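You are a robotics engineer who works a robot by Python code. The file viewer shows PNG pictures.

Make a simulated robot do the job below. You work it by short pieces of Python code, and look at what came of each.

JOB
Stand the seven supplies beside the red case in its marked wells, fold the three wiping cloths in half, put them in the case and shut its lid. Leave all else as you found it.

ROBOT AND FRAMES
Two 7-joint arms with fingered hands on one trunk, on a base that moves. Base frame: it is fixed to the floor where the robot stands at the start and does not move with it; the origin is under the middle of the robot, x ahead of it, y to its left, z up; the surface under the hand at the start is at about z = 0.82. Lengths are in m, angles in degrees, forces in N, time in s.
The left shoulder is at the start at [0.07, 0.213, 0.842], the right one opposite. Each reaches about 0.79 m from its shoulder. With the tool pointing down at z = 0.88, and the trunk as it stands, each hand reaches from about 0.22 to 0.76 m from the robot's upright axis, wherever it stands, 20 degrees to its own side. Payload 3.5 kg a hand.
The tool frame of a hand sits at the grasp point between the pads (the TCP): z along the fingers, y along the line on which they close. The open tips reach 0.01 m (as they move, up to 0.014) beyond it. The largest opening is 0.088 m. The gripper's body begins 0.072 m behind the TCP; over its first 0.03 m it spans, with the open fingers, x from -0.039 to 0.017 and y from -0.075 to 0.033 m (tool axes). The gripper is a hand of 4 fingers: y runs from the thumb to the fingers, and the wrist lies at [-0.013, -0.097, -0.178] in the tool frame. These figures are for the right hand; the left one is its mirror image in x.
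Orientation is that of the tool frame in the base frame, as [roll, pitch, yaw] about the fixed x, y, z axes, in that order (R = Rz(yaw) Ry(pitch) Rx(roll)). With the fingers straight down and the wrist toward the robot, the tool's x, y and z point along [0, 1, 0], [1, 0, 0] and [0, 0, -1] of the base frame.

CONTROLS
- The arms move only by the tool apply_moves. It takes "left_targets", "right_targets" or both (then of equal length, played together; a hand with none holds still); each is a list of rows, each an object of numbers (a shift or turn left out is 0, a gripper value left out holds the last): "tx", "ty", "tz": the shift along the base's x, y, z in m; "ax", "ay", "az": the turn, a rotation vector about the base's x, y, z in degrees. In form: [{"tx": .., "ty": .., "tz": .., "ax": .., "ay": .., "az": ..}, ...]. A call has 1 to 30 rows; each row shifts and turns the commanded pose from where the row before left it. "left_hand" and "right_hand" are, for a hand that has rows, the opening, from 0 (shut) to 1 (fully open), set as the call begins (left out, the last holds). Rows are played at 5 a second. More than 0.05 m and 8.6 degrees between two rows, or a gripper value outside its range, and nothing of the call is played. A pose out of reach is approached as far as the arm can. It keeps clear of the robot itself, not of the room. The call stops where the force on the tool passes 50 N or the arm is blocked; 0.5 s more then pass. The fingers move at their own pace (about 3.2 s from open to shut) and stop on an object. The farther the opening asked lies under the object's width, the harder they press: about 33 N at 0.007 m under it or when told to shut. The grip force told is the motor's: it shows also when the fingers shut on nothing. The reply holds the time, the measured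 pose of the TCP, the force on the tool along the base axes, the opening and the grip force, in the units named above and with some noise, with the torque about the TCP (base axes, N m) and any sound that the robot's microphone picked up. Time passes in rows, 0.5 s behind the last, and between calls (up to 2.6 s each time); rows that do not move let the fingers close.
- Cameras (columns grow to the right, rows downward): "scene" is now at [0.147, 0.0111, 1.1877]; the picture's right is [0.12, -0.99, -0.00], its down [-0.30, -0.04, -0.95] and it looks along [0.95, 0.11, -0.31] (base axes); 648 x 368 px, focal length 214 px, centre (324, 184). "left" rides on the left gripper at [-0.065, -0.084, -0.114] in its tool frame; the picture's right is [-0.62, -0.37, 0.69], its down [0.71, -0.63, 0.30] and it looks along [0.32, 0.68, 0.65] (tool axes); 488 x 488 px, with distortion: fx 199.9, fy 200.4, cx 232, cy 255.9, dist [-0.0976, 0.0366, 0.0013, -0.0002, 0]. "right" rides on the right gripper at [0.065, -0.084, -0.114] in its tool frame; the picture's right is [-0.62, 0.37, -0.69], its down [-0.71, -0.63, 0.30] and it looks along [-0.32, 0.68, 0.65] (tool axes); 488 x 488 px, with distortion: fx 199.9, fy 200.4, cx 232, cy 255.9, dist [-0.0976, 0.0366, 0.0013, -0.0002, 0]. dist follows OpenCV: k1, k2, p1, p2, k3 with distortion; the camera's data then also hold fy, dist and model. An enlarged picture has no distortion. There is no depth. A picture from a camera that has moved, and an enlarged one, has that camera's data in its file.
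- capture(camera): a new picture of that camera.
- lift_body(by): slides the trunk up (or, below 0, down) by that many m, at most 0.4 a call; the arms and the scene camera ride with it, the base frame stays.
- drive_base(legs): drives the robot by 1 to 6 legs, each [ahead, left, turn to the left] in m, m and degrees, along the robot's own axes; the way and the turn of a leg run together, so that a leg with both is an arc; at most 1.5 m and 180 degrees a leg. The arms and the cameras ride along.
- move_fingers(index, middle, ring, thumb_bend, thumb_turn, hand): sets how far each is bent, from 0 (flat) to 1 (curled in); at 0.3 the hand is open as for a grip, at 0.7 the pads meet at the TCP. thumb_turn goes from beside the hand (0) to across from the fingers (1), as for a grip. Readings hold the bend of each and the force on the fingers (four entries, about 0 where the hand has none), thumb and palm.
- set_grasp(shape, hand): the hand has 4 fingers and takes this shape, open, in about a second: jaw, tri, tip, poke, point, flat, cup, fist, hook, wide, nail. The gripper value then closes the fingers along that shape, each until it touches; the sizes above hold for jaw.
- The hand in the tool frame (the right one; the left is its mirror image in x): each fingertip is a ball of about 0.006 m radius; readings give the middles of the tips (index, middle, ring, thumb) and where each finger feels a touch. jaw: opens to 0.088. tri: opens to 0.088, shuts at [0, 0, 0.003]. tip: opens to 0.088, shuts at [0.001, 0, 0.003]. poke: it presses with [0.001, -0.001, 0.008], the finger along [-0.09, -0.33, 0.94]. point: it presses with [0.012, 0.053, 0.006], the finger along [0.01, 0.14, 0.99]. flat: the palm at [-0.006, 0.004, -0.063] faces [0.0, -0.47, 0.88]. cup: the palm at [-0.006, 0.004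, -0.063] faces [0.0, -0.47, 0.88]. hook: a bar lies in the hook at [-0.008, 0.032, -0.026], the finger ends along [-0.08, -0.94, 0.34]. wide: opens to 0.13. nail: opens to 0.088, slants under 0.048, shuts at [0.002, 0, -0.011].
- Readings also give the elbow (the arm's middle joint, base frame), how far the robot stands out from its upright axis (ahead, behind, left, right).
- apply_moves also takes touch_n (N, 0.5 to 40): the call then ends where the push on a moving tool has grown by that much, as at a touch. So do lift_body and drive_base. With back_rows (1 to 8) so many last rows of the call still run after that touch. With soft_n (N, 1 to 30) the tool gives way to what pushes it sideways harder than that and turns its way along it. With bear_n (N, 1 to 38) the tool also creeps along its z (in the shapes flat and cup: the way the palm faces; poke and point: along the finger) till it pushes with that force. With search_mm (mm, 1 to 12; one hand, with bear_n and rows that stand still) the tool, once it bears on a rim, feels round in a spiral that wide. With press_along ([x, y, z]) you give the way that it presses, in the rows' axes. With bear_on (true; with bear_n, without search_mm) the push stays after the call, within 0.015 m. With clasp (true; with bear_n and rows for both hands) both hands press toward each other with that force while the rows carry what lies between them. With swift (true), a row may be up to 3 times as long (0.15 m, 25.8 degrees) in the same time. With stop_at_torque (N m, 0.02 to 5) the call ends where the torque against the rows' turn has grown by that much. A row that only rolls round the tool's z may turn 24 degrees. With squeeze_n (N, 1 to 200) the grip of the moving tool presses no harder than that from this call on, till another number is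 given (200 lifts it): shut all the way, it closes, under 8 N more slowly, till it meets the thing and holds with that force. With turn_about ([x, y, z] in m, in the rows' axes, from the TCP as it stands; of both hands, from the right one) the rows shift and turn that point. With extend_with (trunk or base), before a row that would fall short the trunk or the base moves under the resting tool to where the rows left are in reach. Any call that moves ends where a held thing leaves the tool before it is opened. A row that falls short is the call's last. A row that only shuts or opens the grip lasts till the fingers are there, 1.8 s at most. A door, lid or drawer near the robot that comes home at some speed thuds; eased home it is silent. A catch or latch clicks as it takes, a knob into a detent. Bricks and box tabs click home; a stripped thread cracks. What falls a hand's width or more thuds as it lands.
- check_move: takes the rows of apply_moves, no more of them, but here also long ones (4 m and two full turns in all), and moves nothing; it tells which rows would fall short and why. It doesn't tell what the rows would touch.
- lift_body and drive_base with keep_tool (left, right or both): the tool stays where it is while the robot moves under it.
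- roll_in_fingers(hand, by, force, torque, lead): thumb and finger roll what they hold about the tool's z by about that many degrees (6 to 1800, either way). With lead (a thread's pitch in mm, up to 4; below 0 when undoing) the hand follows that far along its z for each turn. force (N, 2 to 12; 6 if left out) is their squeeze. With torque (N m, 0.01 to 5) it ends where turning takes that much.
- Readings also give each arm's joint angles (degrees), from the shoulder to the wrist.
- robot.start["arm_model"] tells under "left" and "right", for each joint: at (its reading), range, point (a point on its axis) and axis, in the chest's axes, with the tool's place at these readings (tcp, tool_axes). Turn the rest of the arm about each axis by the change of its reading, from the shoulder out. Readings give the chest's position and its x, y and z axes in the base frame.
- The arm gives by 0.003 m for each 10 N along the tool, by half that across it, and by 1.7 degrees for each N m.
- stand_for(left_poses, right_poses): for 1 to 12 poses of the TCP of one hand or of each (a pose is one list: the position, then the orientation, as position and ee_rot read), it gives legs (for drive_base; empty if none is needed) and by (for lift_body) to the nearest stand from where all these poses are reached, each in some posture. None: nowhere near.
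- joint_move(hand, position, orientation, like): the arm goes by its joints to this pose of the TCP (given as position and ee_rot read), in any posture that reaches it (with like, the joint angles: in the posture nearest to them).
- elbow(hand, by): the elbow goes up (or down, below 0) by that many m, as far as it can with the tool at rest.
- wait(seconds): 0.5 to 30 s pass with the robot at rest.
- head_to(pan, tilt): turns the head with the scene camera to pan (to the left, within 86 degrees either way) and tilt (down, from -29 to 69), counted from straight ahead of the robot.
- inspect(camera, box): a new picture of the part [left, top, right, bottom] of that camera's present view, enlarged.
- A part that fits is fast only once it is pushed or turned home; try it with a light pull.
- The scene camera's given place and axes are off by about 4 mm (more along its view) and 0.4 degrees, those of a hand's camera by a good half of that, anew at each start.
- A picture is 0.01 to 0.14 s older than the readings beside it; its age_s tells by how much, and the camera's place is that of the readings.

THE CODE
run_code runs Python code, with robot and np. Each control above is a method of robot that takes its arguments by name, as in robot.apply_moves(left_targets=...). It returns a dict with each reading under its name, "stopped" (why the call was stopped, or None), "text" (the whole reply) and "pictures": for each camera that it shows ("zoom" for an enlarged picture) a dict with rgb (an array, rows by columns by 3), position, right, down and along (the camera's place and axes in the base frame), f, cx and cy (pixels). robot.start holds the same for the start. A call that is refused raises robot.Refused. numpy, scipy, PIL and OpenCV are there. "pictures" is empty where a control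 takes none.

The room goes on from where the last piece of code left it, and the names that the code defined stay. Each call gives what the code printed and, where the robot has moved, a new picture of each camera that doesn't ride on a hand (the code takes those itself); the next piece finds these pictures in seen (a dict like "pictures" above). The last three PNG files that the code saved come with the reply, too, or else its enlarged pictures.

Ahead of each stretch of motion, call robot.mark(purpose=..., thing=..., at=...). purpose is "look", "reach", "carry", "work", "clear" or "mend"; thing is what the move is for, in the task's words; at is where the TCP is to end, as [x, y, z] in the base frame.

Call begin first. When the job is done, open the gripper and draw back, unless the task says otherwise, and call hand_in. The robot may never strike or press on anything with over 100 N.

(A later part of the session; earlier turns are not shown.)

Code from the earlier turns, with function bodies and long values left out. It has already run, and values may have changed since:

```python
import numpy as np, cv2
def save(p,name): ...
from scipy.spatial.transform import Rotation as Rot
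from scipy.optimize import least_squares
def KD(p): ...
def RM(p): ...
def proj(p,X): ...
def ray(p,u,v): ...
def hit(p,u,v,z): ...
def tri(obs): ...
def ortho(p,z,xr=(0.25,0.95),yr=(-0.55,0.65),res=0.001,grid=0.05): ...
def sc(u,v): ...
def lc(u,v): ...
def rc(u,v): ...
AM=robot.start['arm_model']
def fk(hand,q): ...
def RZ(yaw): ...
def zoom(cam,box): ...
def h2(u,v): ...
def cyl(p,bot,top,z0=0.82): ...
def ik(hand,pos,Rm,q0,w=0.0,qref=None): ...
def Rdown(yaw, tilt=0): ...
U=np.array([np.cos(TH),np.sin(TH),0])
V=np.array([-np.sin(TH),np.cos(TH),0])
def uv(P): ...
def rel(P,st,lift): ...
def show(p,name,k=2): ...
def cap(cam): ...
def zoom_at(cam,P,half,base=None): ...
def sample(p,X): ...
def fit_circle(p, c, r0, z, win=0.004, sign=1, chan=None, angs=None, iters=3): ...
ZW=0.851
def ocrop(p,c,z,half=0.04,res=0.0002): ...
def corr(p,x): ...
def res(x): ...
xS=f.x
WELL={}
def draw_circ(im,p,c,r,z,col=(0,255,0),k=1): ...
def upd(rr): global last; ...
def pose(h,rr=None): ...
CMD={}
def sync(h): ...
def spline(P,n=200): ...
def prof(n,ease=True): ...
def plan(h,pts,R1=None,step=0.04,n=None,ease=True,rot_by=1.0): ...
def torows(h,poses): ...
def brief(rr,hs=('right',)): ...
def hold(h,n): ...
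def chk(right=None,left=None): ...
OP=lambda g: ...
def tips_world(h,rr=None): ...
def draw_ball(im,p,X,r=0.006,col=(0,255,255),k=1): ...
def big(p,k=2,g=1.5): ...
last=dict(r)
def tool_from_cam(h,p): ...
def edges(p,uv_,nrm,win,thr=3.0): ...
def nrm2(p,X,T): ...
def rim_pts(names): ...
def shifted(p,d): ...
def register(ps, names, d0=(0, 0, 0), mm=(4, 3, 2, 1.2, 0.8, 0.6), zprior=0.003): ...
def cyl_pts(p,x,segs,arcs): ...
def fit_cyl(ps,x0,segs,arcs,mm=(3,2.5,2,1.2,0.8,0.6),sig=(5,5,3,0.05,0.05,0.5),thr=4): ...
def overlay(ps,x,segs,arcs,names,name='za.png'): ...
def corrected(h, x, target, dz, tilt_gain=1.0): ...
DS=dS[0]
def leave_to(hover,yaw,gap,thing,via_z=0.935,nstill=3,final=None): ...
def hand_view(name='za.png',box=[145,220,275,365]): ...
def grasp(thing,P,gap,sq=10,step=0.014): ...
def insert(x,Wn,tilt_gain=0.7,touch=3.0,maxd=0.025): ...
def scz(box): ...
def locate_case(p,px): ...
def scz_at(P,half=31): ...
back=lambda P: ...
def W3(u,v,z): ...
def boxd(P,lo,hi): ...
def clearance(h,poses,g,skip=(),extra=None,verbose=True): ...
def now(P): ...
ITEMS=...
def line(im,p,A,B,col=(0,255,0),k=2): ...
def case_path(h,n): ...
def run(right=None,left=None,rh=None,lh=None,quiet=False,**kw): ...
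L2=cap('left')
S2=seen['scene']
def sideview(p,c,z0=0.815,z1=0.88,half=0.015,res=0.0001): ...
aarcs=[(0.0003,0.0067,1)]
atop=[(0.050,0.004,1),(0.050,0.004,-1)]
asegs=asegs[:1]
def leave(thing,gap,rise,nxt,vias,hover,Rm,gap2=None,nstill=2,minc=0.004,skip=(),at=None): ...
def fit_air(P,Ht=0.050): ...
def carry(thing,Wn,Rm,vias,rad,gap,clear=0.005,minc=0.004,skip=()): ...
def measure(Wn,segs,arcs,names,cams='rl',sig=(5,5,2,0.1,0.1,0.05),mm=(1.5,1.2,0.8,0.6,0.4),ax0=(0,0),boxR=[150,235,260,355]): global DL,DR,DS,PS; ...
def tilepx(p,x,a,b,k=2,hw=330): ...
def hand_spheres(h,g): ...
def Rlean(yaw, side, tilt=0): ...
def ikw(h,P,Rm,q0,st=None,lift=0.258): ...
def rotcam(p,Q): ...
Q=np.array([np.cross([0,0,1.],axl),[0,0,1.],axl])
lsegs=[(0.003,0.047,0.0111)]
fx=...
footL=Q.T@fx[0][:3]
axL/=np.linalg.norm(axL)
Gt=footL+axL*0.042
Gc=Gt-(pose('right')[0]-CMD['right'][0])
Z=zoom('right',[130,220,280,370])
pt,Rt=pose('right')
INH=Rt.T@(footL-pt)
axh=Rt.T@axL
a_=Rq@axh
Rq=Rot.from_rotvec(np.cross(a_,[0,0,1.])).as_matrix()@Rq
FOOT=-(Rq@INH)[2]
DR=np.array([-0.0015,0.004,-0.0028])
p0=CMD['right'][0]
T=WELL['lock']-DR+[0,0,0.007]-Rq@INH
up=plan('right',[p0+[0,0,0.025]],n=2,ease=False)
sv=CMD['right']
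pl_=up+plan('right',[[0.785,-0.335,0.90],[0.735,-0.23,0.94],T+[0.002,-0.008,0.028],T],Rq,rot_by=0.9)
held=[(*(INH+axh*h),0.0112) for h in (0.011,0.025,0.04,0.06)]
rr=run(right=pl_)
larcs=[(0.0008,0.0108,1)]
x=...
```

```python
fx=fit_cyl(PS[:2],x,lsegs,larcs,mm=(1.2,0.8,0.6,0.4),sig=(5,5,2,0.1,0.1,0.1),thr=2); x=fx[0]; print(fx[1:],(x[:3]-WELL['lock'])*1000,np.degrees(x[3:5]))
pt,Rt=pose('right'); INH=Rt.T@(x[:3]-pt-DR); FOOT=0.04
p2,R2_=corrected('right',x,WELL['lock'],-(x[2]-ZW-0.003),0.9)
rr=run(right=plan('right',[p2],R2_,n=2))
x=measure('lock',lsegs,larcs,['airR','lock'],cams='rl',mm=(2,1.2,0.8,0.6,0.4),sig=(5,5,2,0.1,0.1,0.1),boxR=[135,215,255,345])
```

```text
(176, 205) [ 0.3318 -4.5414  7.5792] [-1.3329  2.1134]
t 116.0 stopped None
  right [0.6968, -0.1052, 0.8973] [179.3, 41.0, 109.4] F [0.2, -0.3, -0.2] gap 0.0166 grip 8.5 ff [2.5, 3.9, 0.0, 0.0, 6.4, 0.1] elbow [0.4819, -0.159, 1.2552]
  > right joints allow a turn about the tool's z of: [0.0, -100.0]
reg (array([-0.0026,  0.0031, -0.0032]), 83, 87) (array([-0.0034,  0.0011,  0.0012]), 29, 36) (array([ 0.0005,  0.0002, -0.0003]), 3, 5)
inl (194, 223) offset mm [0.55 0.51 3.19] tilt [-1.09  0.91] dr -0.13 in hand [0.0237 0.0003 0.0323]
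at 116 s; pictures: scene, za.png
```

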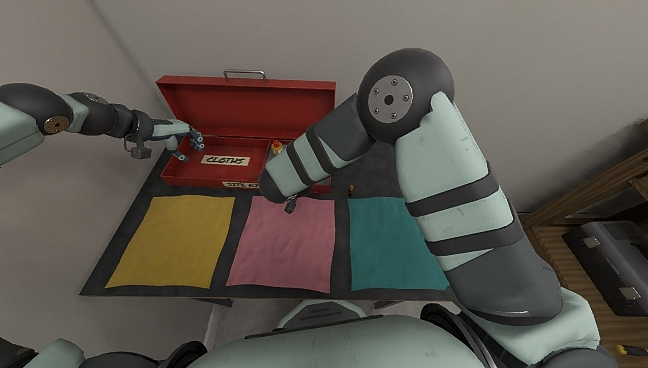

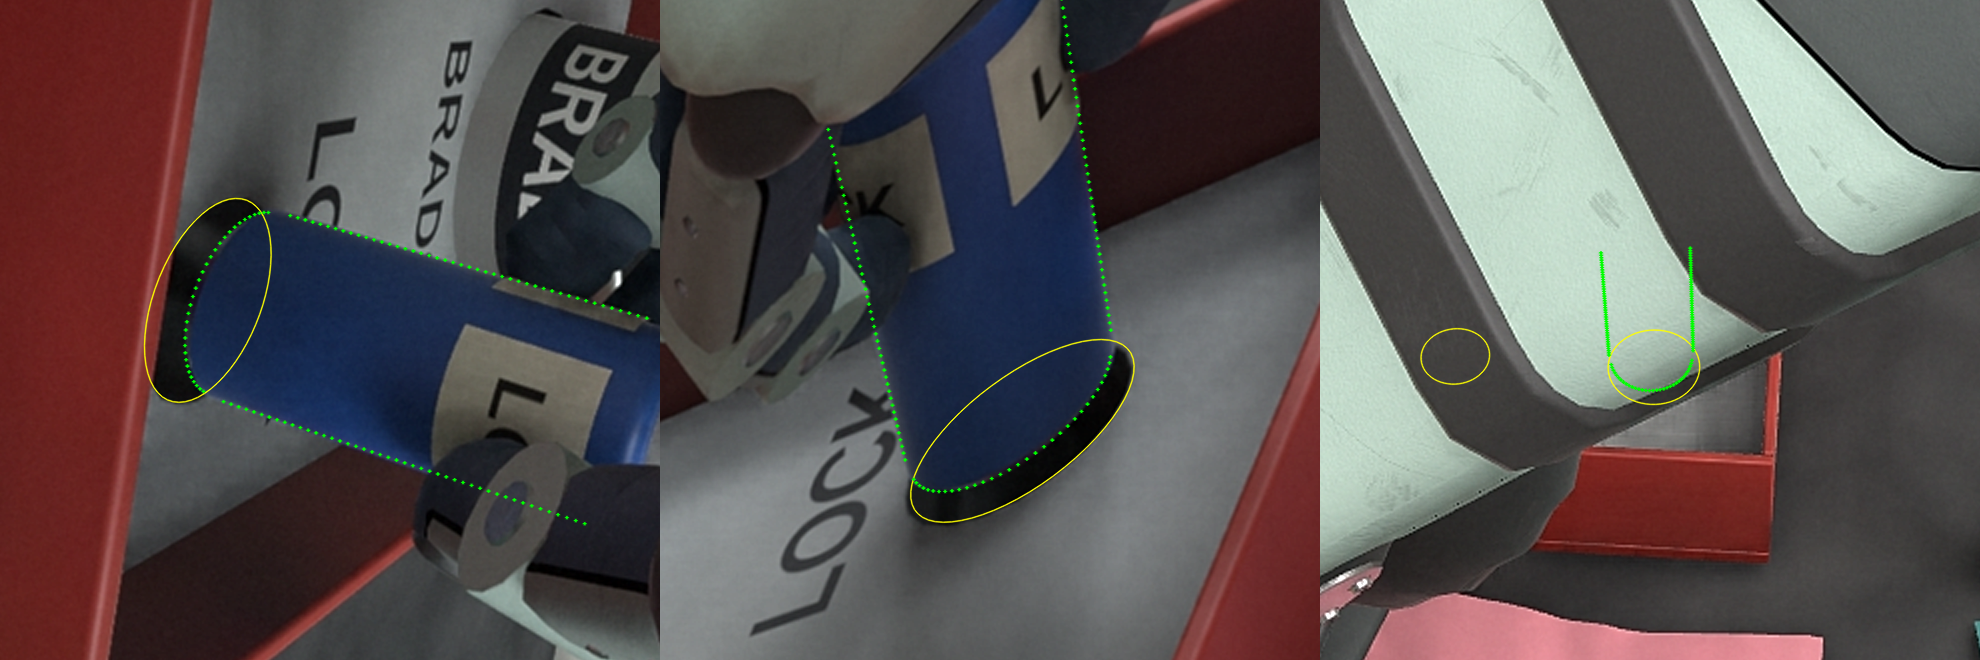

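```python
dep=insert(x,'lock',tilt_gain=0.6,touch=2.5,maxd=0.0205)
sv=CMD['right']; CMD['right']=(pose('right')[0]+DR,sv[1]); clearance('right',hold('right',1),0.030); CMD['right']=sv
show(big(zoom_at('left',WELL['lock']+[0,0,0.015],60,L2)),'za.png',1); show(big(zoom('right',[115,195,285,365])),'zb.png',1)
```

```text
t 117.6 stopped None
  right [0.6969, -0.1064, 0.873] [179.7, 40.4, 109.6] F [-0.1, 0.0, -0.1] gap 0.0166 grip 8.3 ff [2.2, 3.9, 0.0, 0.1, 6.1, 0.0] elbow [0.4898, -0.1551, 1.2389]
  > right joints allow a turn about the tool's z of: [0.0, -110.0]
depth mm 21.1
right clearance mm (row): {'front': (1, 0), 'plate': (6, 0), 'rightw': (10, 0)}
at 118 s; pictures: scene, za.png, zb.png
```

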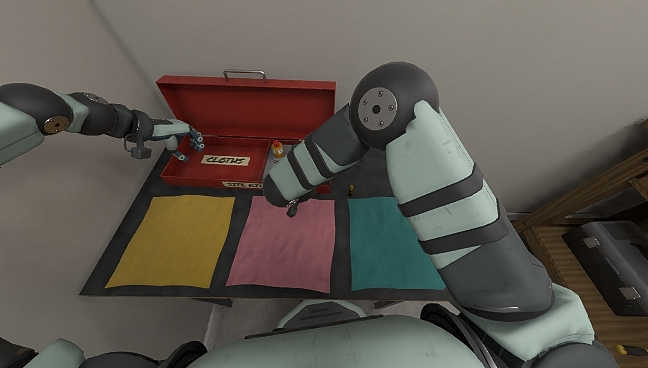

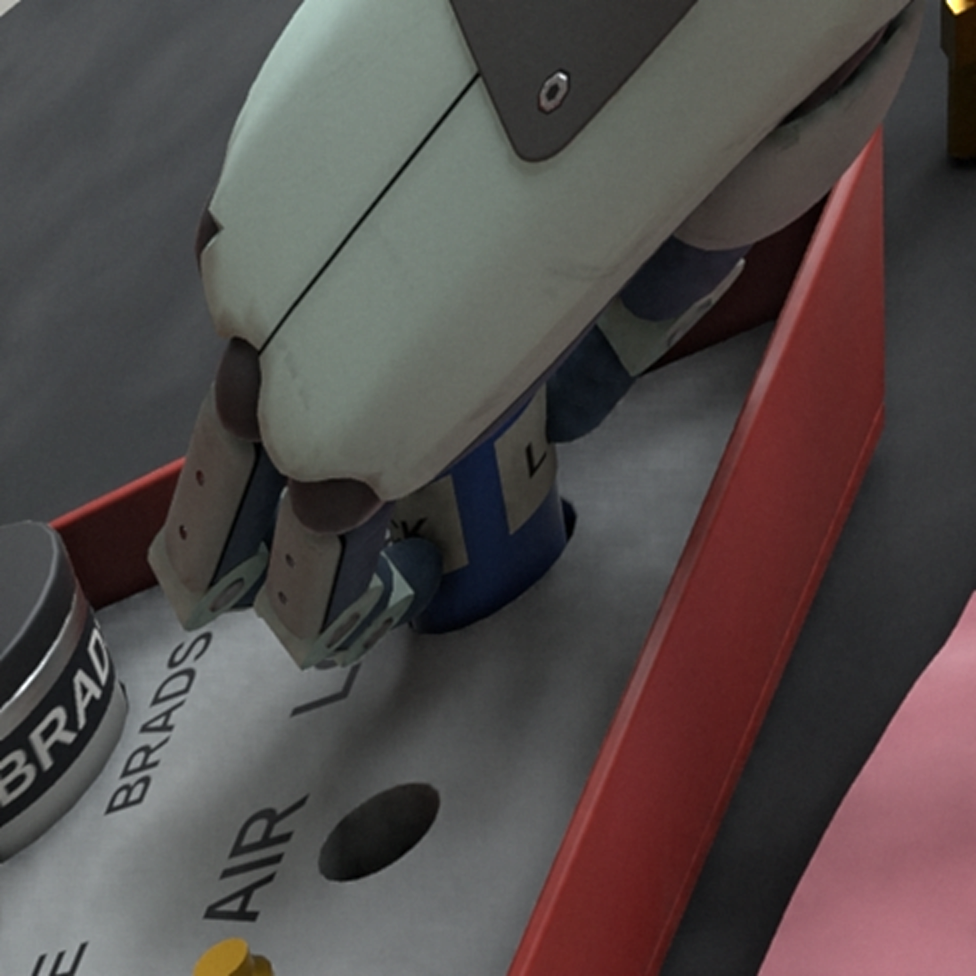

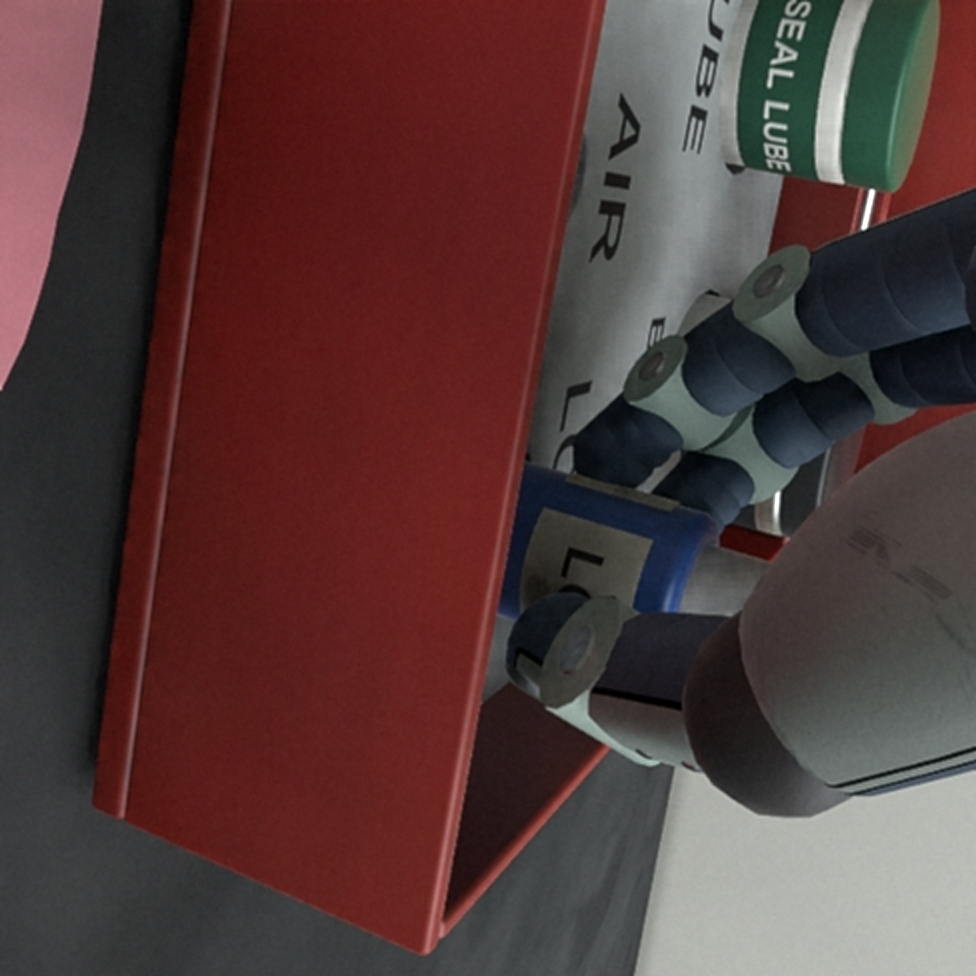

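```python
ITEMS['lock']=(WELL['lock'],0.0112,0.901)
rr=leave('thread lock bottle',0.030,0.046,'air fitting',[[0.675,-0.14,0.926],[0.637,-0.181,0.91]],[0.632,-0.188,0.890],Rdown(-8),gap2=0.024,at=[0.632,-0.188,0.855])
xa=fit_air(np.array([0.6318,-0.188]))
show(scz([240,135,346,195]),'zb.png',2)
```

```text
right clearance mm (row): {'lock': (8, 0), 'air1': (13, 9)}
t 122.7 stopped None
  right [0.6317, -0.1898, 0.889] [179.8, 0.4, 81.8] F [0.3, -0.1, 0.2] gap 0.0241 grip 0.1 ff [0.1, 0.0, 0.0, 0.1, 0.0, 0.0] elbow [0.4599, -0.3521, 1.2689]
  > right joints allow a turn about the tool's z of: [210.0, -210.0]
(array([ 0.6341, -0.1909,  0.8204,  0.    ,  0.0043,  0.0001]), 121, 123)
at 123 s; pictures: scene, za.png, zb.png
```

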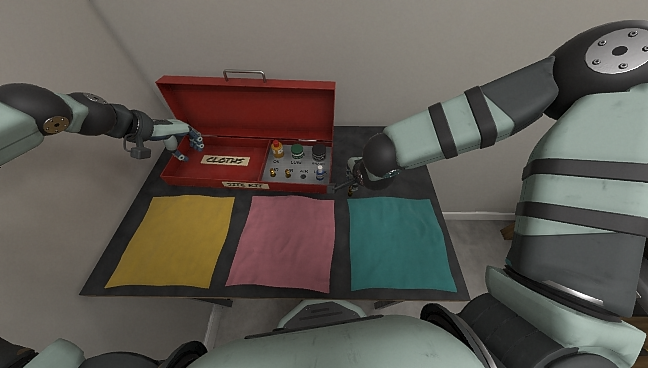

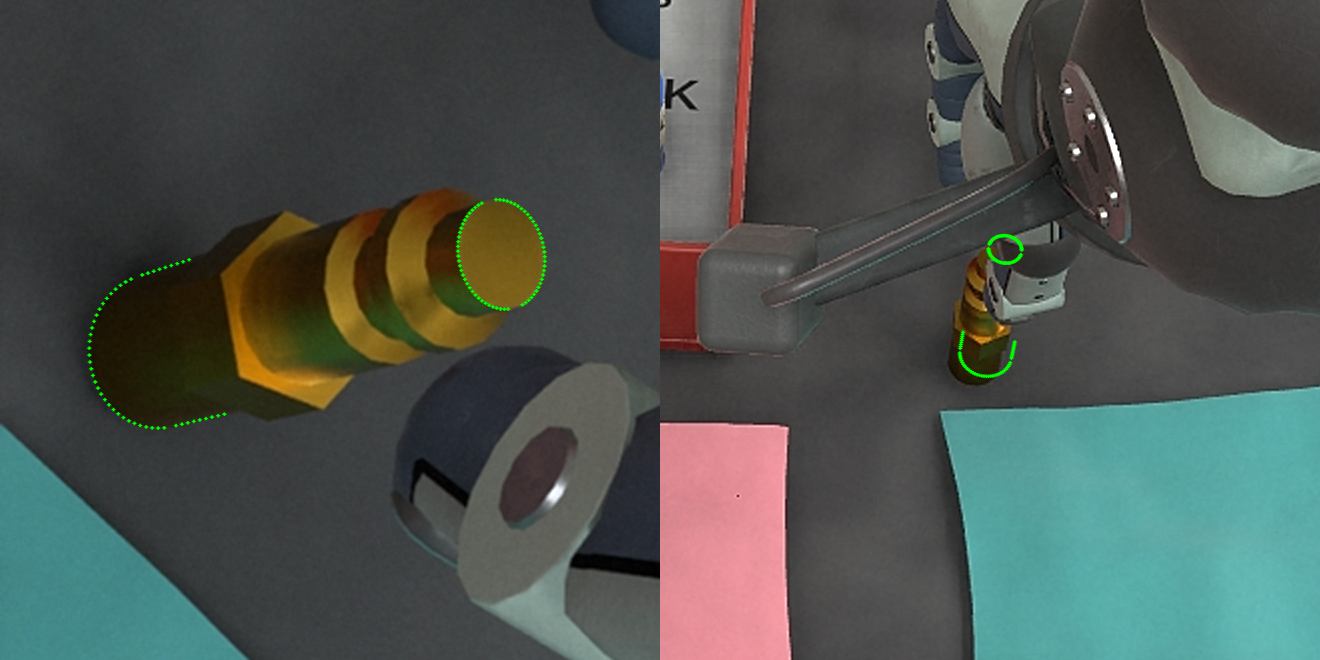

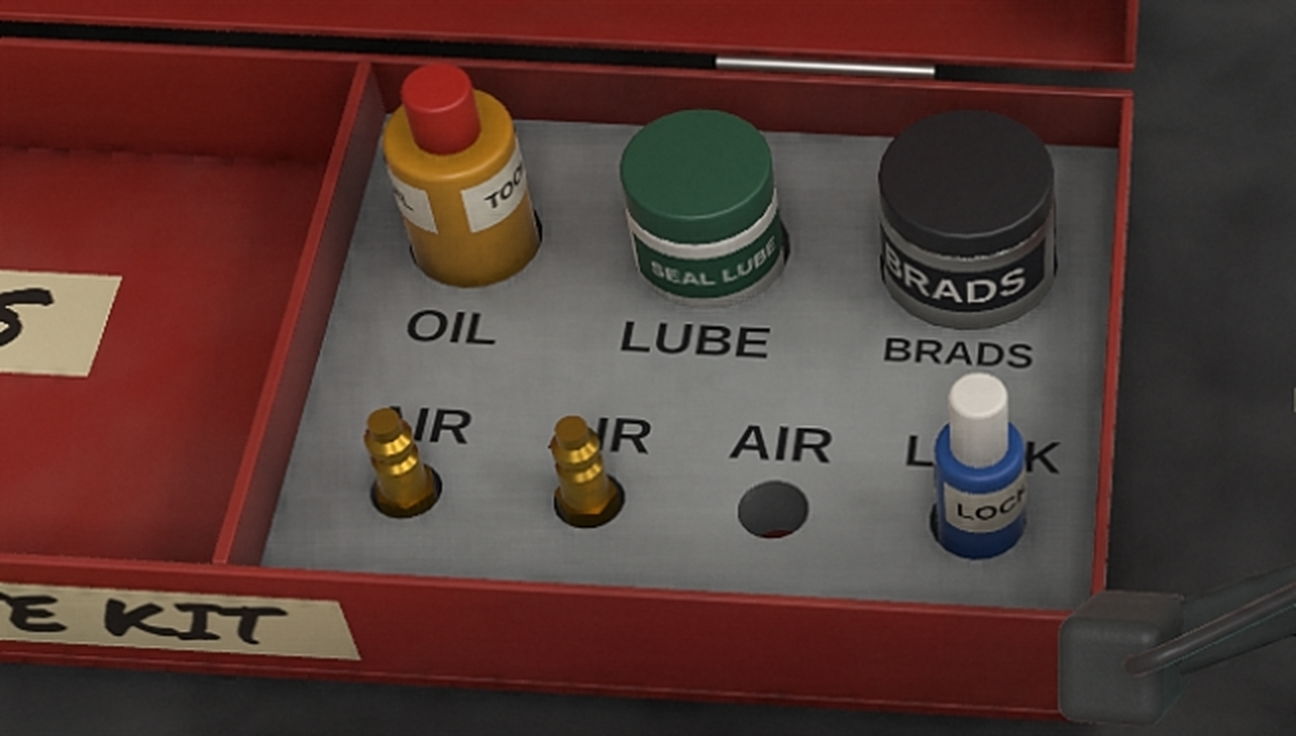

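```python
g=np.array([0.6334,-0.1903,0.8558])-(pose('right')[0]-CMD['right'][0])
rr=grasp('air fitting',g,0.021,sq=6,step=0.012)
assert np.linalg.norm(rr['right_wrist_force'])<3 and rr['right_finger_gap']>0.002
del ITEMS['air1']
INH=np.array([0,0,0.0325]); FOOT=0.0325; DR=np.array([-0.0019,0.004,-0.0028])
p0=CMD['right'][0]
rr=carry('air fitting','airR',Rdown(-8),[p0+[0,0,0.03],[0.642,-0.15,0.924],[0.672,-0.075,0.928]],0.008,0.008)
x=measure('airR',asegs,aarcs+atop,['airR'])
```

```text
t 125.6 stopped None
  right [0.6336, -0.1907, 0.8568] [179.8, 0.0, 81.8] F [0.1, -0.3, 0.0] gap 0.0032 grip 6.1 ff [3.3, 3.6, 0.1, 0.1, 6.0, 0.1] elbow [0.4759, -0.3491, 1.248]
  > right joints allow a turn about the tool's z of: [210.0, -210.0]
[[0.0069, 0.0086, 0.0028], [-0.0065, 0.0073, 0.0026], [-0.0209, -0.0062, -0.0524], [-0.0006, -0.0095, 0.003]]
right clearance mm (row): {'lock': (15, 5), 'front': (21, 4), 'rightw': (21, 4)}
t 127.8 stopped None
  right [0.7119, -0.0604, 0.8906] [179.7, 0.0, 81.8] F [0.3, -0.2, -0.2] gap 0.0032 grip 6.0 ff [3.5, 3.9, 0.0, 0.0, 6.2, 0.1] elbow [0.4999, -0.2299, 1.247]
  > right joints allow a turn about the tool's z of: [40.0, -180.0]
reg (array([-0.0011,  0.0027, -0.0046]), 45, 45) (array([-0.0033,  0.0009,  0.0011]), 21, 23) (array([ 0.0004,  0.0001, -0.0003]), 23, 28)
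inl (203, 233) offset mm [ 1.05 -0.62  3.64] tilt [0.22 1.11] dr 0.01 in hand [ 0.0019 -0.0004  0.0314]
at 128 s; pictures: scene, za.png
```

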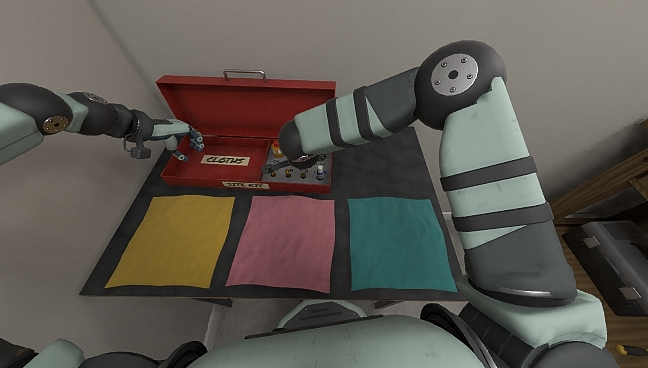

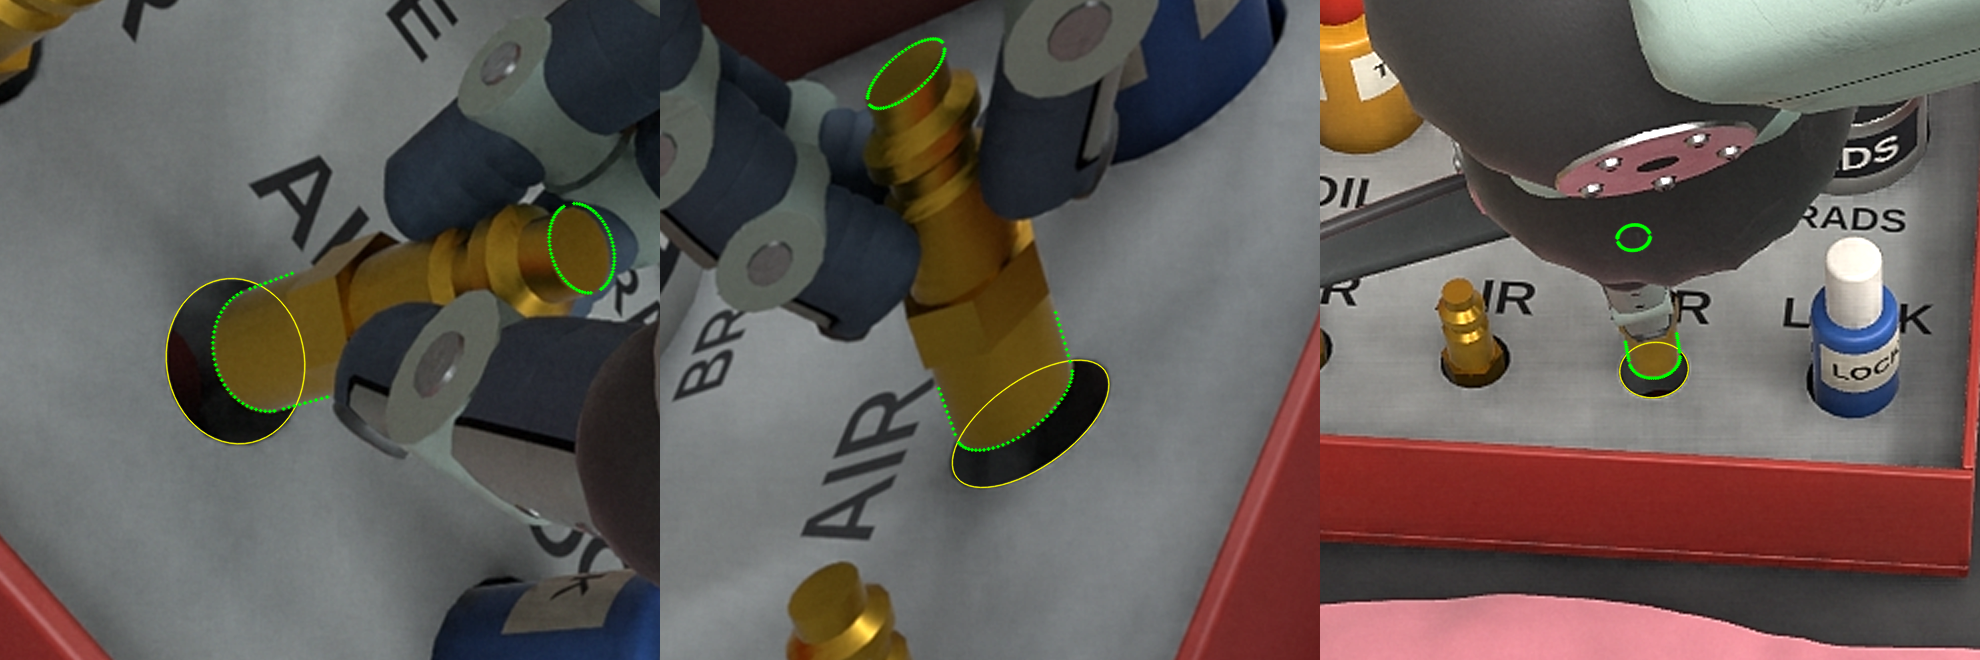

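```python
a=shifted(PS[0],-DR); r1=register([a],['airR'],d0=(-0.0019,0.004,-0.0028),mm=(1.2,0.8,0.6),zprior=0.00003); print(r1)
PS[0]=shifted(a,r1[0])
fx=fit_cyl(PS,np.r_[x[:3]+[-0.0005,0.0008,0.0012],0,0,0],asegs,aarcs+atop,mm=(1.0,0.8,0.6,0.4),sig=(5,5,2,0.1,0.1,0.05),thr=2); x2=fx[0]
print(fx[1:],(x2[:3]-WELL['airR'])*1000,np.degrees(x2[3:5]))
xm=(x+x2)/2; assert np.linalg.norm((x-x2)[:2])<0.002
dep=insert(xm,'airR',tilt_gain=0.5,touch=2.5,maxd=0.0195)
show(big(zoom_at('left',WELL['airR']+[0,0,0.012],45,L2)),'za.png',1)
```

```text
(array([-0.0018,  0.0036, -0.0028]), 23, 23)
(280, 288) [ 1.0421 -0.5253  3.6015] [0.5118 0.6421]
t 129.4 stopped None
  right [0.7104, -0.0602, 0.8674] [179.8, -0.4, 81.8] F [0.1, -0.3, -0.1] gap 0.0032 grip 6.1 ff [3.4, 3.9, 0.1, 0.0, 6.3, 0.0] elbow [0.5068, -0.227, 1.234]
  > right joints allow a turn about the tool's z of: [40.0, -180.0]
depth mm 19.6
at 129 s; pictures: scene, za.png
```

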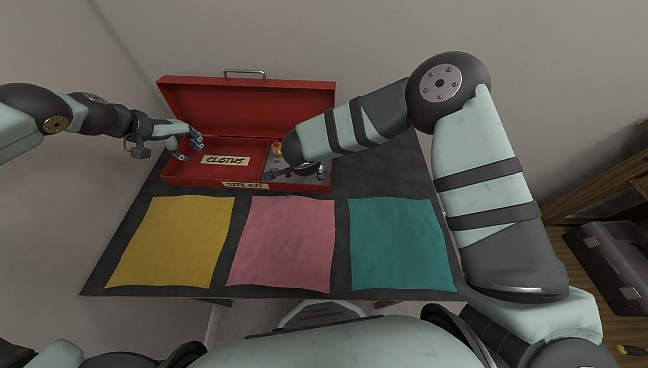

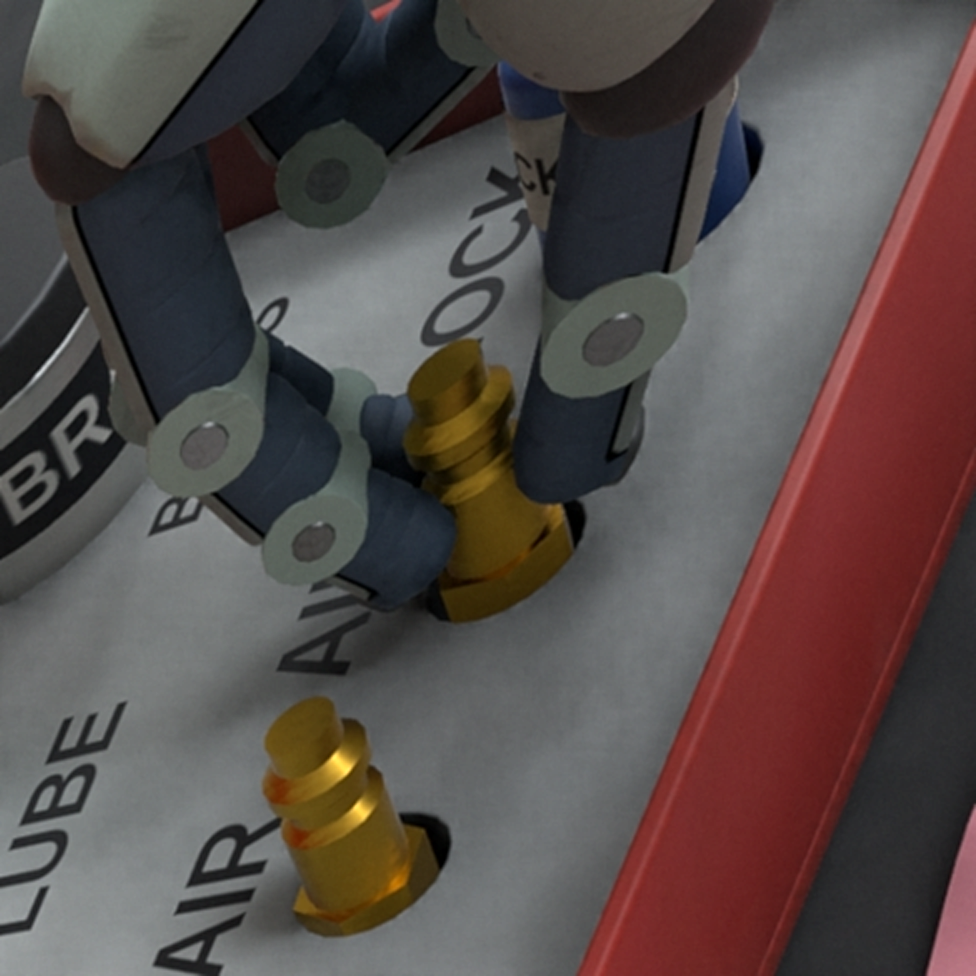

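```python
def cloth_mask(p,col,z=0.822,ur=(0.33,0.90),vr=(-0.35,0.62),res=0.001):
    us=np.arange(ur[1],ur[0],-res); vs=np.arange(vr[1],vr[0],-res); VV,UU=np.meshgrid(vs,us)
    X=UU.reshape(-1,1)*U+VV.reshape(-1,1)*V+np.array([0,0,z]); q=proj(p,X).astype(np.float32)
    im=cv2.remap(np.ascontiguousarray(p['rgb']),q[:,0].reshape(UU.shape),q[:,1].reshape(UU.shape),cv2.INTER_CUBIC)
    return im,UU,VV
def gridim(im,ur,vr,res=0.001,g=0.05):
    im=im.copy(); ov=im.copy()
    for u_ in np.arange(np.ceil(ur[0]/g)*g,ur[1],g):
        r_=int(round((ur[1]-u_)/res)); cv2.line(ov,(0,r_),(im.shape[1],r_),(255,255,255),1)
        for o in (im,ov): cv2.putText(o,'%.2f'%u_,(2,r_-2),0,0.4,(255,255,0),1)
    for v_ in np.arange(np.ceil(vr[0]/g)*g,vr[1],g):
        c_=int(round((vr[1]-v_)/res)); cv2.line(ov,(c_,0),(c_,im.shape[0]),(255,255,255),1)
        for o in (im,ov): cv2.putText(o,'%.2f'%v_,(c_+2,12),0,0.4,(255,255,0),1)
    return cv2.addWeighted(im,0.78,ov,0.22,0)
HUE=dict(teal=(80,100),pink=(165,179),yellow=(15,30))
def cloth_quad(p,name,z=0.822,ur=(0.33,0.67)):
    im,UU,VV=cloth_mask(p,name,z,ur=ur); hsv=cv2.cvtColor(im,cv2.COLOR_RGB2HSV); lo,hi=HUE[name]
    m=((hsv[...,0]>=lo)&(hsv[...,0]<=hi)&(hsv[...,1]>60)&(hsv[...,2]>85)).astype(np.uint8)
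    m=cv2.morphologyEx(m,cv2.MORPH_OPEN,np.ones((5,5),np.uint8)); n,lab,st_,_=cv2.connectedComponentsWithStats(m); m=lab==(1+np.argmax(st_[1:,4]))
    u_,v_=UU[m],VV[m]; cs=[np.argmax(a*u_+b*v_) for a,b in ((1,1),(1,-1),(-1,-1),(-1,1))]
    return m,UU,VV,np.array([[u_[i],v_[i]] for i in cs])
S2c=shifted(corr(S2,xS),DS)
for n in HUE:
    m,UU,VV,q=cloth_quad(S2c,n); print(n,q.round(3).tolist(),'centre',UU[m].mean().round(3),VV[m].mean().round(3),'area',m.sum()*1e-6)
im,_,_=cloth_mask(S2c,None); show(gridim(im,(0.33,0.9),(-0.35,0.62)),'za.png',1)
print('compartment',[uv(now(W3(a,b,0.83))).round(3) for a,b in ((0.676,0.242),(0.676,0.536),(0.844,0.536),(0.844,0.242))])
print(last['left_joint angles'],last['right_joint angles'],last['chest position'],last['trunk travel left (down, up)'])
def stand(ur,vr,hrel): return (*(ur*U+vr*V)[:2],hrel-12.6)
def elbow_w(h,q,st,lift):
    e=fk(h,q)[2][3]; c,s_=np.cos(np.radians(st[2])),np.sin(np.radians(st[2]))
    return np.array([st[0]+c*e[0]-s_*e[1],st[1]+s_*e[0]+c*e[1],e[2]+0.8415+lift])
def swivels(h,P,Rm,st,lift):
    out=[]
    for j3 in (0,15,30,45,60,80,100):
        q0=np.array([110,20,j3,80,j3*0.8,0,-j3*0.5]); m=AM[h]; rg=np.array(m['range']); pos=rel(P,st,lift); Rr=Rot.from_euler('z',-st[2],degrees=True).as_matrix()@Rm
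        def f(y):
            q=np.r_[y[:2],j3,y[2:]]; p,R_,_=fk(h,q); return np.r_[(p-pos)*1000,Rot.from_matrix(Rr@R_.T).as_rotvec()*300]
        ix=[0,1,3,4,5,6]; r_=least_squares(f,q0[ix],bounds=(rg[ix,0]+2,rg[ix,1]-2),max_nfev=40)
        if np.linalg.norm(r_.fun)<1.5: q=np.r_[r_.x[:2],j3,r_.x[2:]]; out.append((j3,int(q[0]),int(q[1]),int(q[3]),round(float(uv(elbow_w(h,q,st,lift))[1]),2)))
    return out
for lift in (0.258,0.38):
    st=stand(0.19,0.14,12); print('lift',lift,'(j3,j1,j2,j4,elbow v)')
    for n,(u_,vc,z) in dict(pink=(0.52,0.137,0.83),yellow=(0.52,0.40,0.83),front=(0.62,0.38,0.955),back=(0.825,0.375,0.85)).items():
        for h,sg in (('left',1),('right',-1)):
            print(' ',n,h,swivels(h,W3(u_,vc+sg*0.1,z),Rdown(-14),st,lift))
```

```text
teal [[0.643, -0.061], [0.642, -0.285], [0.392, -0.284], [0.41, -0.092]] centre 0.527 -0.178 area 0.054308999999999996
pink [[0.652, 0.255], [0.639, 0.01], [0.386, 0.027], [0.399, 0.273]] centre 0.522 0.138 area 0.06402
yellow [[0.645, 0.565], [0.648, 0.313], [0.392, 0.314], [0.39, 0.566]] centre 0.522 0.436 area 0.064316
compartment [array([0.675, 0.233, 0.83 ]), array([0.691, 0.527, 0.83 ]), array([0.859, 0.518, 0.83 ]), array([0.843, 0.224, 0.83 ])]
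[140.5, 51.1, 35.7, 95.4, 34.9, -24.6, -76.1] [120.6, -1.6, 52.7, 99.3, 56.3, 12.0, 13.4] [0.1917, -0.0217, 1.0993] [-0.662, 0.178]
lift 0.258 (j3,j1,j2,j4,elbow v)
  pink left [(45, 136, -18, 140, 0.3), (60, 116, -2, 139, 0.38)]
  pink right []
  yellow left [(0, 151, 61, 135, 0.63), (15, 146, 75, 135, 0.65), (30, 136, 80, 135, 0.66), (45, 123, 83, 135, 0.66), (60, 109, 84, 135, 0.66), (80, 90, 85, 135, 0.66), (100, 72, 85, 135, 0.66)]
  yellow right []
  front left [(0, 158, 21, 121, 0.49), (15, 155, 37, 121, 0.56), (30, 149, 48, 120, 0.59), (45, 140, 55, 119, 0.62), (60, 130, 59, 119, 0.63), (80, 115, 62, 118, 0.64), (100, 99, 62, 117, 0.64)]
  front right [(60, 140, -13, 103, 0.08)]
  back left [(0, 113, 3, 62, 0.44), (15, 112, 10, 62, 0.47), (30, 109, 16, 61, 0.49), (45, 105, 20, 59, 0.5), (60, 99, 24, 56, 0.52), (80, 92, 26, 53, 0.52), (100, 84, 26, 49, 0.52)]
  back right [(30, 109, -18, 54, 0.11), (45, 104, -14, 49, 0.09), (60, 99, -10, 44, 0.08), (80, 92, -8, 40, 0.07), (100, 85, -5, 39, 0.06)]
lift 0.38 (j3,j1,j2,j4,elbow v)
  pink left [(45, 94, -6, 123, 0.37), (60, 80, 6, 122, 0.43)]
  pink right [(60, 58, 53, 139, -0.24), (80, 43, 56, 139, -0.25), (100, 28, 56, 139, -0.26)]
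  yellow left [(0, 113, 46, 121, 0.61), (15, 109, 61, 122, 0.64), (30, 101, 70, 122, 0.65), (45, 90, 74, 122, 0.66), (60, 77, 77, 122, 0.66), (80, 60, 78, 122, 0.65), (100, 42, 78, 121, 0.65)]
  yellow right []
  front left [(0, 136, 23, 119, 0.52), (15, 133, 39, 119, 0.58), (30, 127, 50, 118, 0.61), (45, 118, 57, 118, 0.63), (60, 107, 61, 117, 0.64), (80, 92, 64, 117, 0.64), (100, 77, 64, 116, 0.64)]
  front right [(60, 114, -15, 99, 0.1)]
  back left [(0, 92, 3, 46, 0.44), (15, 92, 8, 46, 0.46), (30, 90, 12, 46, 0.47), (45, 86, 16, 44, 0.48), (60, 82, 18, 42, 0.49), (80, 77, 19, 39, 0.49), (100, 71, 19, 36, 0.49)]
  back right [(30, 85, -20, 32, 0.12), (45, 82, -18, 26, 0.11), (60, 79, -16, 23, 0.11), (80, 76, -12, 24, 0.09), (100, 70, -7, 30, 0.07)]
at 129 s; pictures: za.png
```

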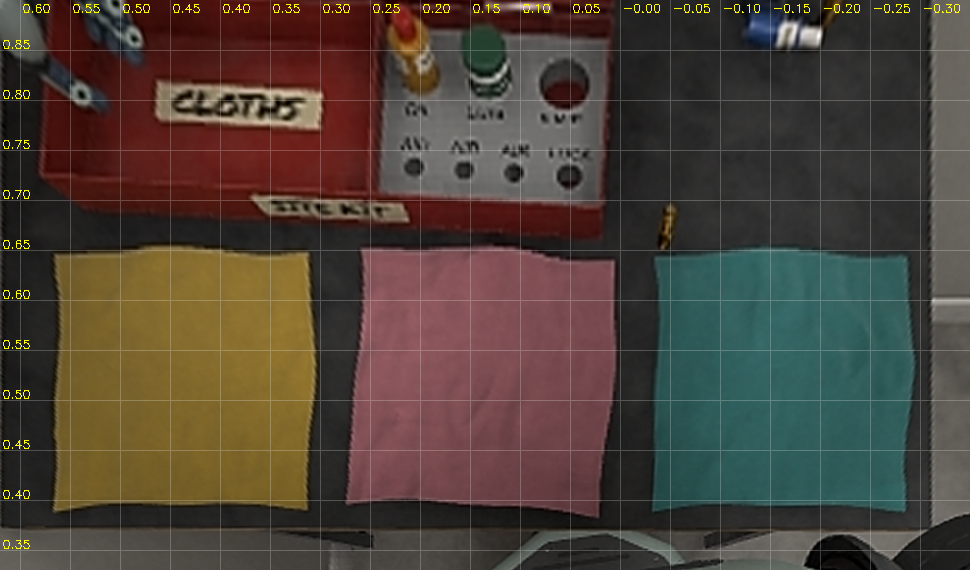

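```python
def jac(h,q):
    p,R_,_=fk(h,q); J=np.zeros((6,7))
    for i in range(7):
        d=np.zeros(7); d[i]=0.1; p2,R2,_=fk(h,q+d); J[:3,i]=(p2-p)/np.radians(0.1); J[3:,i]=Rot.from_matrix(R2@R_.T).as_rotvec()/np.radians(0.1)
    return p,R_,J
def track(h,q,targets,w=np.ones(7)):
    q=np.array(q,float); rg=np.array(AM[h]['range']); out=[]
    for pos,Rr in targets:
        for it in range(4):
            p,R_,J=jac(h,q); e=np.r_[pos-p,Rot.from_matrix(Rr@R_.T).as_rotvec()]
            Jw=J*w; dq=w*(Jw.T@np.linalg.solve(Jw@Jw.T+1e-5*np.eye(6),e)); q=np.clip(q+np.degrees(dq),rg[:,0]+1,rg[:,1]-1)
        out.append(q.copy())
    return out
for h,qe in (('left',[163.1,54.4,47.6,116.1,70.0,-12.6,-33.6]),('right',[148.8,42.8,50.8,110.4,62.0,-6.9,-25.6])):
    q0=np.array(AM[h]['at']); p,R_,_=fk(h,q0)
    print(h,track(h,q0,[(p-[0,0,z],R_) for z in np.linspace(0.01,0.258,26)])[-1].round(0),qe)
q0=np.array([163.0,54.2,47.6,115.7,69.9,-12.7,-33.8]); p,R_,_=fk('left',q0); p1,R1,_=fk('left',last['left_joint angles'])
rv=Rot.from_matrix(R1@R_.T).as_rotvec()
print(track('left',q0,[(p+(p1-p)*a,Rot.from_rotvec(rv*a).as_matrix()@R_) for a in np.linspace(0.05,1,20)])[-1].round(0),last['left_joint angles'])
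```

```text
left [162.  55.  49. 116.  71. -13. -34.] [163.1, 54.4, 47.6, 116.1, 70.0, -12.6, -33.6]
right [149.  43.  52. 111.  63.  -7. -26.] [148.8, 42.8, 50.8, 110.4, 62.0, -6.9, -25.6]
[137.  53.  42.  95.  40. -23. -79.] [140.5, 51.1, 35.7, 95.4, 34.9, -24.6, -76.1]
at 129 s; pictures: none, as the robot has not moved
```

```python
LIFT=0.258
def tgt(P,Rm,st): return rel(P,st,LIFT),Rot.from_euler('z',-st[2],degrees=True).as_matrix()@Rm
def simto(h,q,P,Rm,st,n=12):
    p,R_,_=fk(h,q); p1,R1=tgt(P,Rm,st); rv=Rot.from_matrix(R1@R_.T).as_rotvec()
    qs=track(h,q,[(p+(p1-p)*a,Rot.from_rotvec(rv*a).as_matrix()@R_) for a in np.linspace(1/n,1,n)])
    e=np.linalg.norm(fk(h,qs[-1])[0]-p1); return qs[-1],e,max(uv(elbow_w(h,x,st,LIFT))[1] for x in qs)
def setj3(h,q,j3):
    p0,R0_,_=fk(h,q); rg=np.array(AM[h]['range']); ix=[0,1,3,4,5,6]; q=q.copy()
    for a in np.linspace(q[2],j3,8):
        def f(y):
            p,R_,_=fk(h,np.r_[y[:2],a,y[2:]]); return np.r_[(p-p0)*1000,Rot.from_matrix(R0_@R_.T).as_rotvec()*300]
        r_=least_squares(f,np.clip(q[ix],rg[ix,0]+1.1,rg[ix,1]-1.1),bounds=(rg[ix,0]+1,rg[ix,1]-1)); q=np.r_[r_.x[:2],a,r_.x[2:]]
    return q
def wpose(h,q,st):
    p,R_,_=fk(h,q); Q=Rot.from_euler('z',st[2],degrees=True).as_matrix(); return Q@(p+[0.003,0,0])+[st[0],st[1],0.8415+LIFT],Q@R_
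def rep(tag,h,q,st,e=0,ev=None):
    print('%-8s %-5s'%(tag,h),q.round(0),'tcp',uv(wpose(h,q,st)[0]).round(3),'elbow',uv(elbow_w(h,q,st,LIFT)).round(3),'err %.1f'%(e*1000),'' if ev is None else 'max v %.3f'%ev)
st0=(0.1878,-0.0225,-4.0); stY=stand(-0.02,0.12,18); stP=stand(0.18,0.105,16)
def relw(x,y,z,st):
    c,s_=np.cos(np.radians(st[2])),np.sin(np.radians(st[2])); return np.array([st[0]+c*x-s_*y,st[1]+s_*x+c*y,z])
Q={h:np.array(last[h+'_joint angles']) for h in ('left','right')}
for h,(x_,y_) in (('left',(0.59,0.19)),('right',(0.54,-0.01))):
    q,e,ev=simto(h,Q[h],relw(x_,y_,0.945,st0),Rdown(-4-5),st0); rep('gather',h,q,st0,e,ev)
    if h=='left': q=setj3(h,q,8); rep('elbow',h,q,st0)
    rep('atY',h,q,stY)
    vv=0.522 if h=='left' else 0.332
    q,e,ev=simto(h,q,W3(0.52,vv,0.83),Rdown(-12.6+13),stY); rep('pinch',h,q,stY,e,ev)
    q,e,ev=simto(h,q,W3(0.53,vv-0.03,0.94),Rdown(-12.6+8),stY); rep('lift',h,q,stY,e,ev)
    rep('atP',h,q,stP)
    vv=0.372+(0.095 if h=='left' else -0.095); uu=0.812+(0.005 if h=='left' else -0.005)
    q,e,ev=simto(h,q,W3(uu,vv,0.845),Rdown(-12.6+3,12),stP); rep('lay',h,q,stP,e,ev)
    q,e,ev=simto(h,q,W3(uu-0.06,vv,0.94),Rdown(-12.6+8),stP); rep('out',h,q,stP,e,ev)
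```

```text
gather   left  [129.  31.  45.  97.  43.   1. -31.] tcp [0.743 0.295 0.945] elbow [0.417 0.406 1.251] err 0.0 max v 0.475
elbow    left  [142.   7.   8. 100.   7.  -6.  -9.] tcp [0.743 0.295 0.945] elbow [0.418 0.302 1.314] err 0.0 
atY      left  [142.   7.   8. 100.   7.  -6.  -9.] tcp [0.482 0.483 0.945] elbow [0.161 0.437 1.314] err 0.0 
pinch    left  [120.   9.   6.  82.   2.  -1. -13.] tcp [0.52  0.522 0.83 ] elbow [0.22  0.465 1.221] err 0.0 max v 0.465
lift     left  [134.   7.   8.  85.   3. -13. -14.] tcp [0.53  0.492 0.94 ] elbow [0.189 0.443 1.283] err 0.0 max v 0.464
atP      left  [134.   7.   8.  85.   3. -13. -14.] tcp [0.743 0.458 0.94 ] elbow [0.401 0.421 1.283] err 0.0 
lay      left  [111.   7.   9.  66.  -5.   1. -19.] tcp [0.817 0.467 0.845] elbow [0.451 0.435 1.179] err 0.0 max v 0.435
out      left  [131.   6.   8.  79.   4. -16. -13.] tcp [0.757 0.467 0.94 ] elbow [0.409 0.421 1.273] err 0.0 max v 0.434
gather   right [128.   1.  56.  95.  59.   1.   7.] tcp [0.724 0.09  0.945] elbow [ 0.523 -0.127  1.271] err 0.0 max v -0.113
atY      right [128.   1.  56.  95.  59.   1.   7.] tcp [0.497 0.277 0.945] elbow [0.334 0.03  1.271] err 0.0 
pinch    right [110. -12.  48.  74.  52.   6.   4.] tcp [0.52  0.332 0.83 ] elbow [0.346 0.1   1.18 ] err 0.0 max v 0.100
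lift     right [124.  -6.  54.  80.  60.  -3.   5.] tcp [0.53  0.302 0.94 ] elbow [0.333 0.065 1.249] err 0.0 max v 0.097
atP      right [124.  -6.  54.  80.  60.  -3.   5.] tcp [0.736 0.268 0.94 ] elbow [0.531 0.038 1.249] err 0.0 
lay      right [107. -13.  42.  64.  52.  12.   6.] tcp [0.807 0.277 0.845] elbow [0.546 0.078 1.162] err 0.0 max v 0.078
out      right [123.  -7.  52.  75.  58.  -5.   1.] tcp [0.747 0.277 0.94 ] elbow [0.531 0.044 1.243] err 0.0 max v 0.075
at 129 s; pictures: none, as the robot has not moved
```

```python
ITEMS['airR']=(WELL['airR'],0.007,0.880); sync('left')
p0=CMD['right'][0]
robot.mark(purpose='clear',thing='air fitting',at=list(relw(0.54,-0.015,0.945,st0)))
up=plan('right',[p0+[0,0,0.032]],n=2,ease=False); sv=CMD['right']; CMD['right']=up[-1]
pR=[sv]*2+up+plan('right',[relw(0.54,-0.015,0.945,st0)],Rdown(-9),n=4); CMD['right']=sv
pL=plan('left',[relw(0.59,0.195,0.945,st0)],Rdown(-9),n=8)
clearance('right',pR[3:],0.022); clearance('left',pL,0.03)
t=robot.check_move(right_targets=torows('right',pR),left_targets=torows('left',pL))['text']; print(t.split('\n')[0]); assert 'every row is in reach' in t
rr=run(right=pR,left=pL,rh=OP(0.022))
robot.mark(purpose='reach',thing='yellow wiping cloth',at=list(W3(0.52,0.522,0.83)))
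rr=upd(robot.elbow(hand='left',by=0.065)); brief(rr,('left',)); print(rr['left_joint angles'],rr['stands out'])
```

```text
right clearance mm (row): {'airR': (1, 0), 'lock': (12, 0), 'front': (14, 0), 'plate': (17, 0)}
left clearance mm (row): {}
every row is in reach
t 131.5 stopped None
  right [0.7261, -0.0765, 0.9441] [-180.0, 0.0, 80.8] F [-0.1, 0.0, 0.0] gap 0.0185 grip 0.0 ff [0.0, 0.0, 0.1, 0.0, 0.0, 0.1] elbow [0.482, -0.2451, 1.2749]
  left [0.7899, 0.1307, 0.9451] [-180.0, -0.1, 81.0] F [-0.1, -0.1, 0.1] gap 0.0275 grip 0.1 ff [0.0, 0.0, 0.1, 0.0, 0.1, 0.0] elbow [0.4931, 0.3078, 1.253]
  > left joints allow a turn about the tool's z of: [120.0, -90.0]
  > right joints allow a turn about the tool's z of: [40.0, -160.0]
t 132.9 stopped None
  left [0.7896, 0.1301, 0.9451] [-179.9, -0.1, 80.9] F [0.4, -0.4, -0.5] gap 0.0275 grip 0.1 ff [0.0, 0.0, 0.0, 0.0, 0.0, 0.1] elbow [0.4737, 0.221, 1.3129]
[142.6, 10.9, 11.5, 100.2, 11.0, -5.8, -12.6] [0.64, 0.26, 0.32, 0.28]
at 133 s; pictures: scene
```

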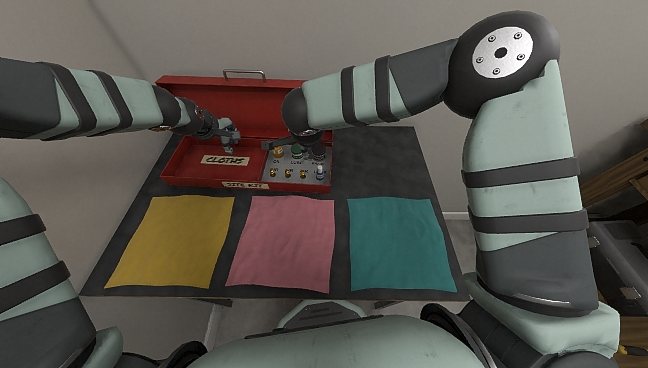

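```python
show(scz([240,135,346,195]),'za.png',2)
def curstand():
    c=np.array(last['chest position']); h=last['robot x, y, heading'][2]
    return (c[0]-0.003*np.cos(np.radians(h)),c[1]-0.003*np.sin(np.radians(h)),h)
def leg_to(st1,st=None):
    st=st or curstand(); a=np.radians(st[2]); d=np.array(st1[:2])-st[:2]; d=np.array([[np.cos(a),np.sin(a)],[-np.sin(a),np.cos(a)]])@d
    t=np.radians(st1[2]-st[2]); M=np.eye(2) if abs(t)<1e-4 else np.array([[np.sin(t),-(1-np.cos(t))],[1-np.cos(t),np.sin(t)]])/t
    x=np.linalg.solve(M,d); return [float(x[0]),float(x[1]),float(np.degrees(t))]
def drive(legs,**kw):
    rr=upd(robot.drive_base(legs=legs,**kw)); sync('left'); sync('right'); brief(rr,('left','right'))
    s_=curstand(); print(' stand uv',uv([s_[0],s_[1],0])[:2],s_[2]+12.6,rr['robot x, y, heading'],'left elbow',uv(rr['left_elbow'])); return rr
robot.mark(purpose='reach',thing='yellow wiping cloth',at=list(W3(0.52,0.522,0.83)))
rr=upd(robot.set_grasp(shape='tri',hand='left'))
lg=leg_to(stY); print(lg)
rr=drive([lg])
```

```text
[-0.18024450373538894, 0.14659899287662334, 9.3]
t 136.2 stopped None
  left [0.5778, 0.3672, 0.9451] [-179.9, -0.1, 89.9] F [-0.3, -0.1, -0.3] gap 0.0815 grip 0.0 ff [0.0, 0.0, 0.0, 0.0, 0.0, 0.1] elbow [0.252, 0.408, 1.313]
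  right [0.5467, 0.1527, 0.9444] [-180.0, 0.0, 89.8] F [0.2, -0.1, 0.1] gap 0.0185 grip 0.0 ff [0.0, 0.0, 0.1, 0.0, 0.0, 0.0] elbow [0.3318, -0.051, 1.275]
 stand uv [-0.0192  0.1212] 17.6 [0.0059, 0.1213, 5.0] left elbow [0.1569 0.4531 1.313 ]
at 136 s; pictures: scene, za.png
```

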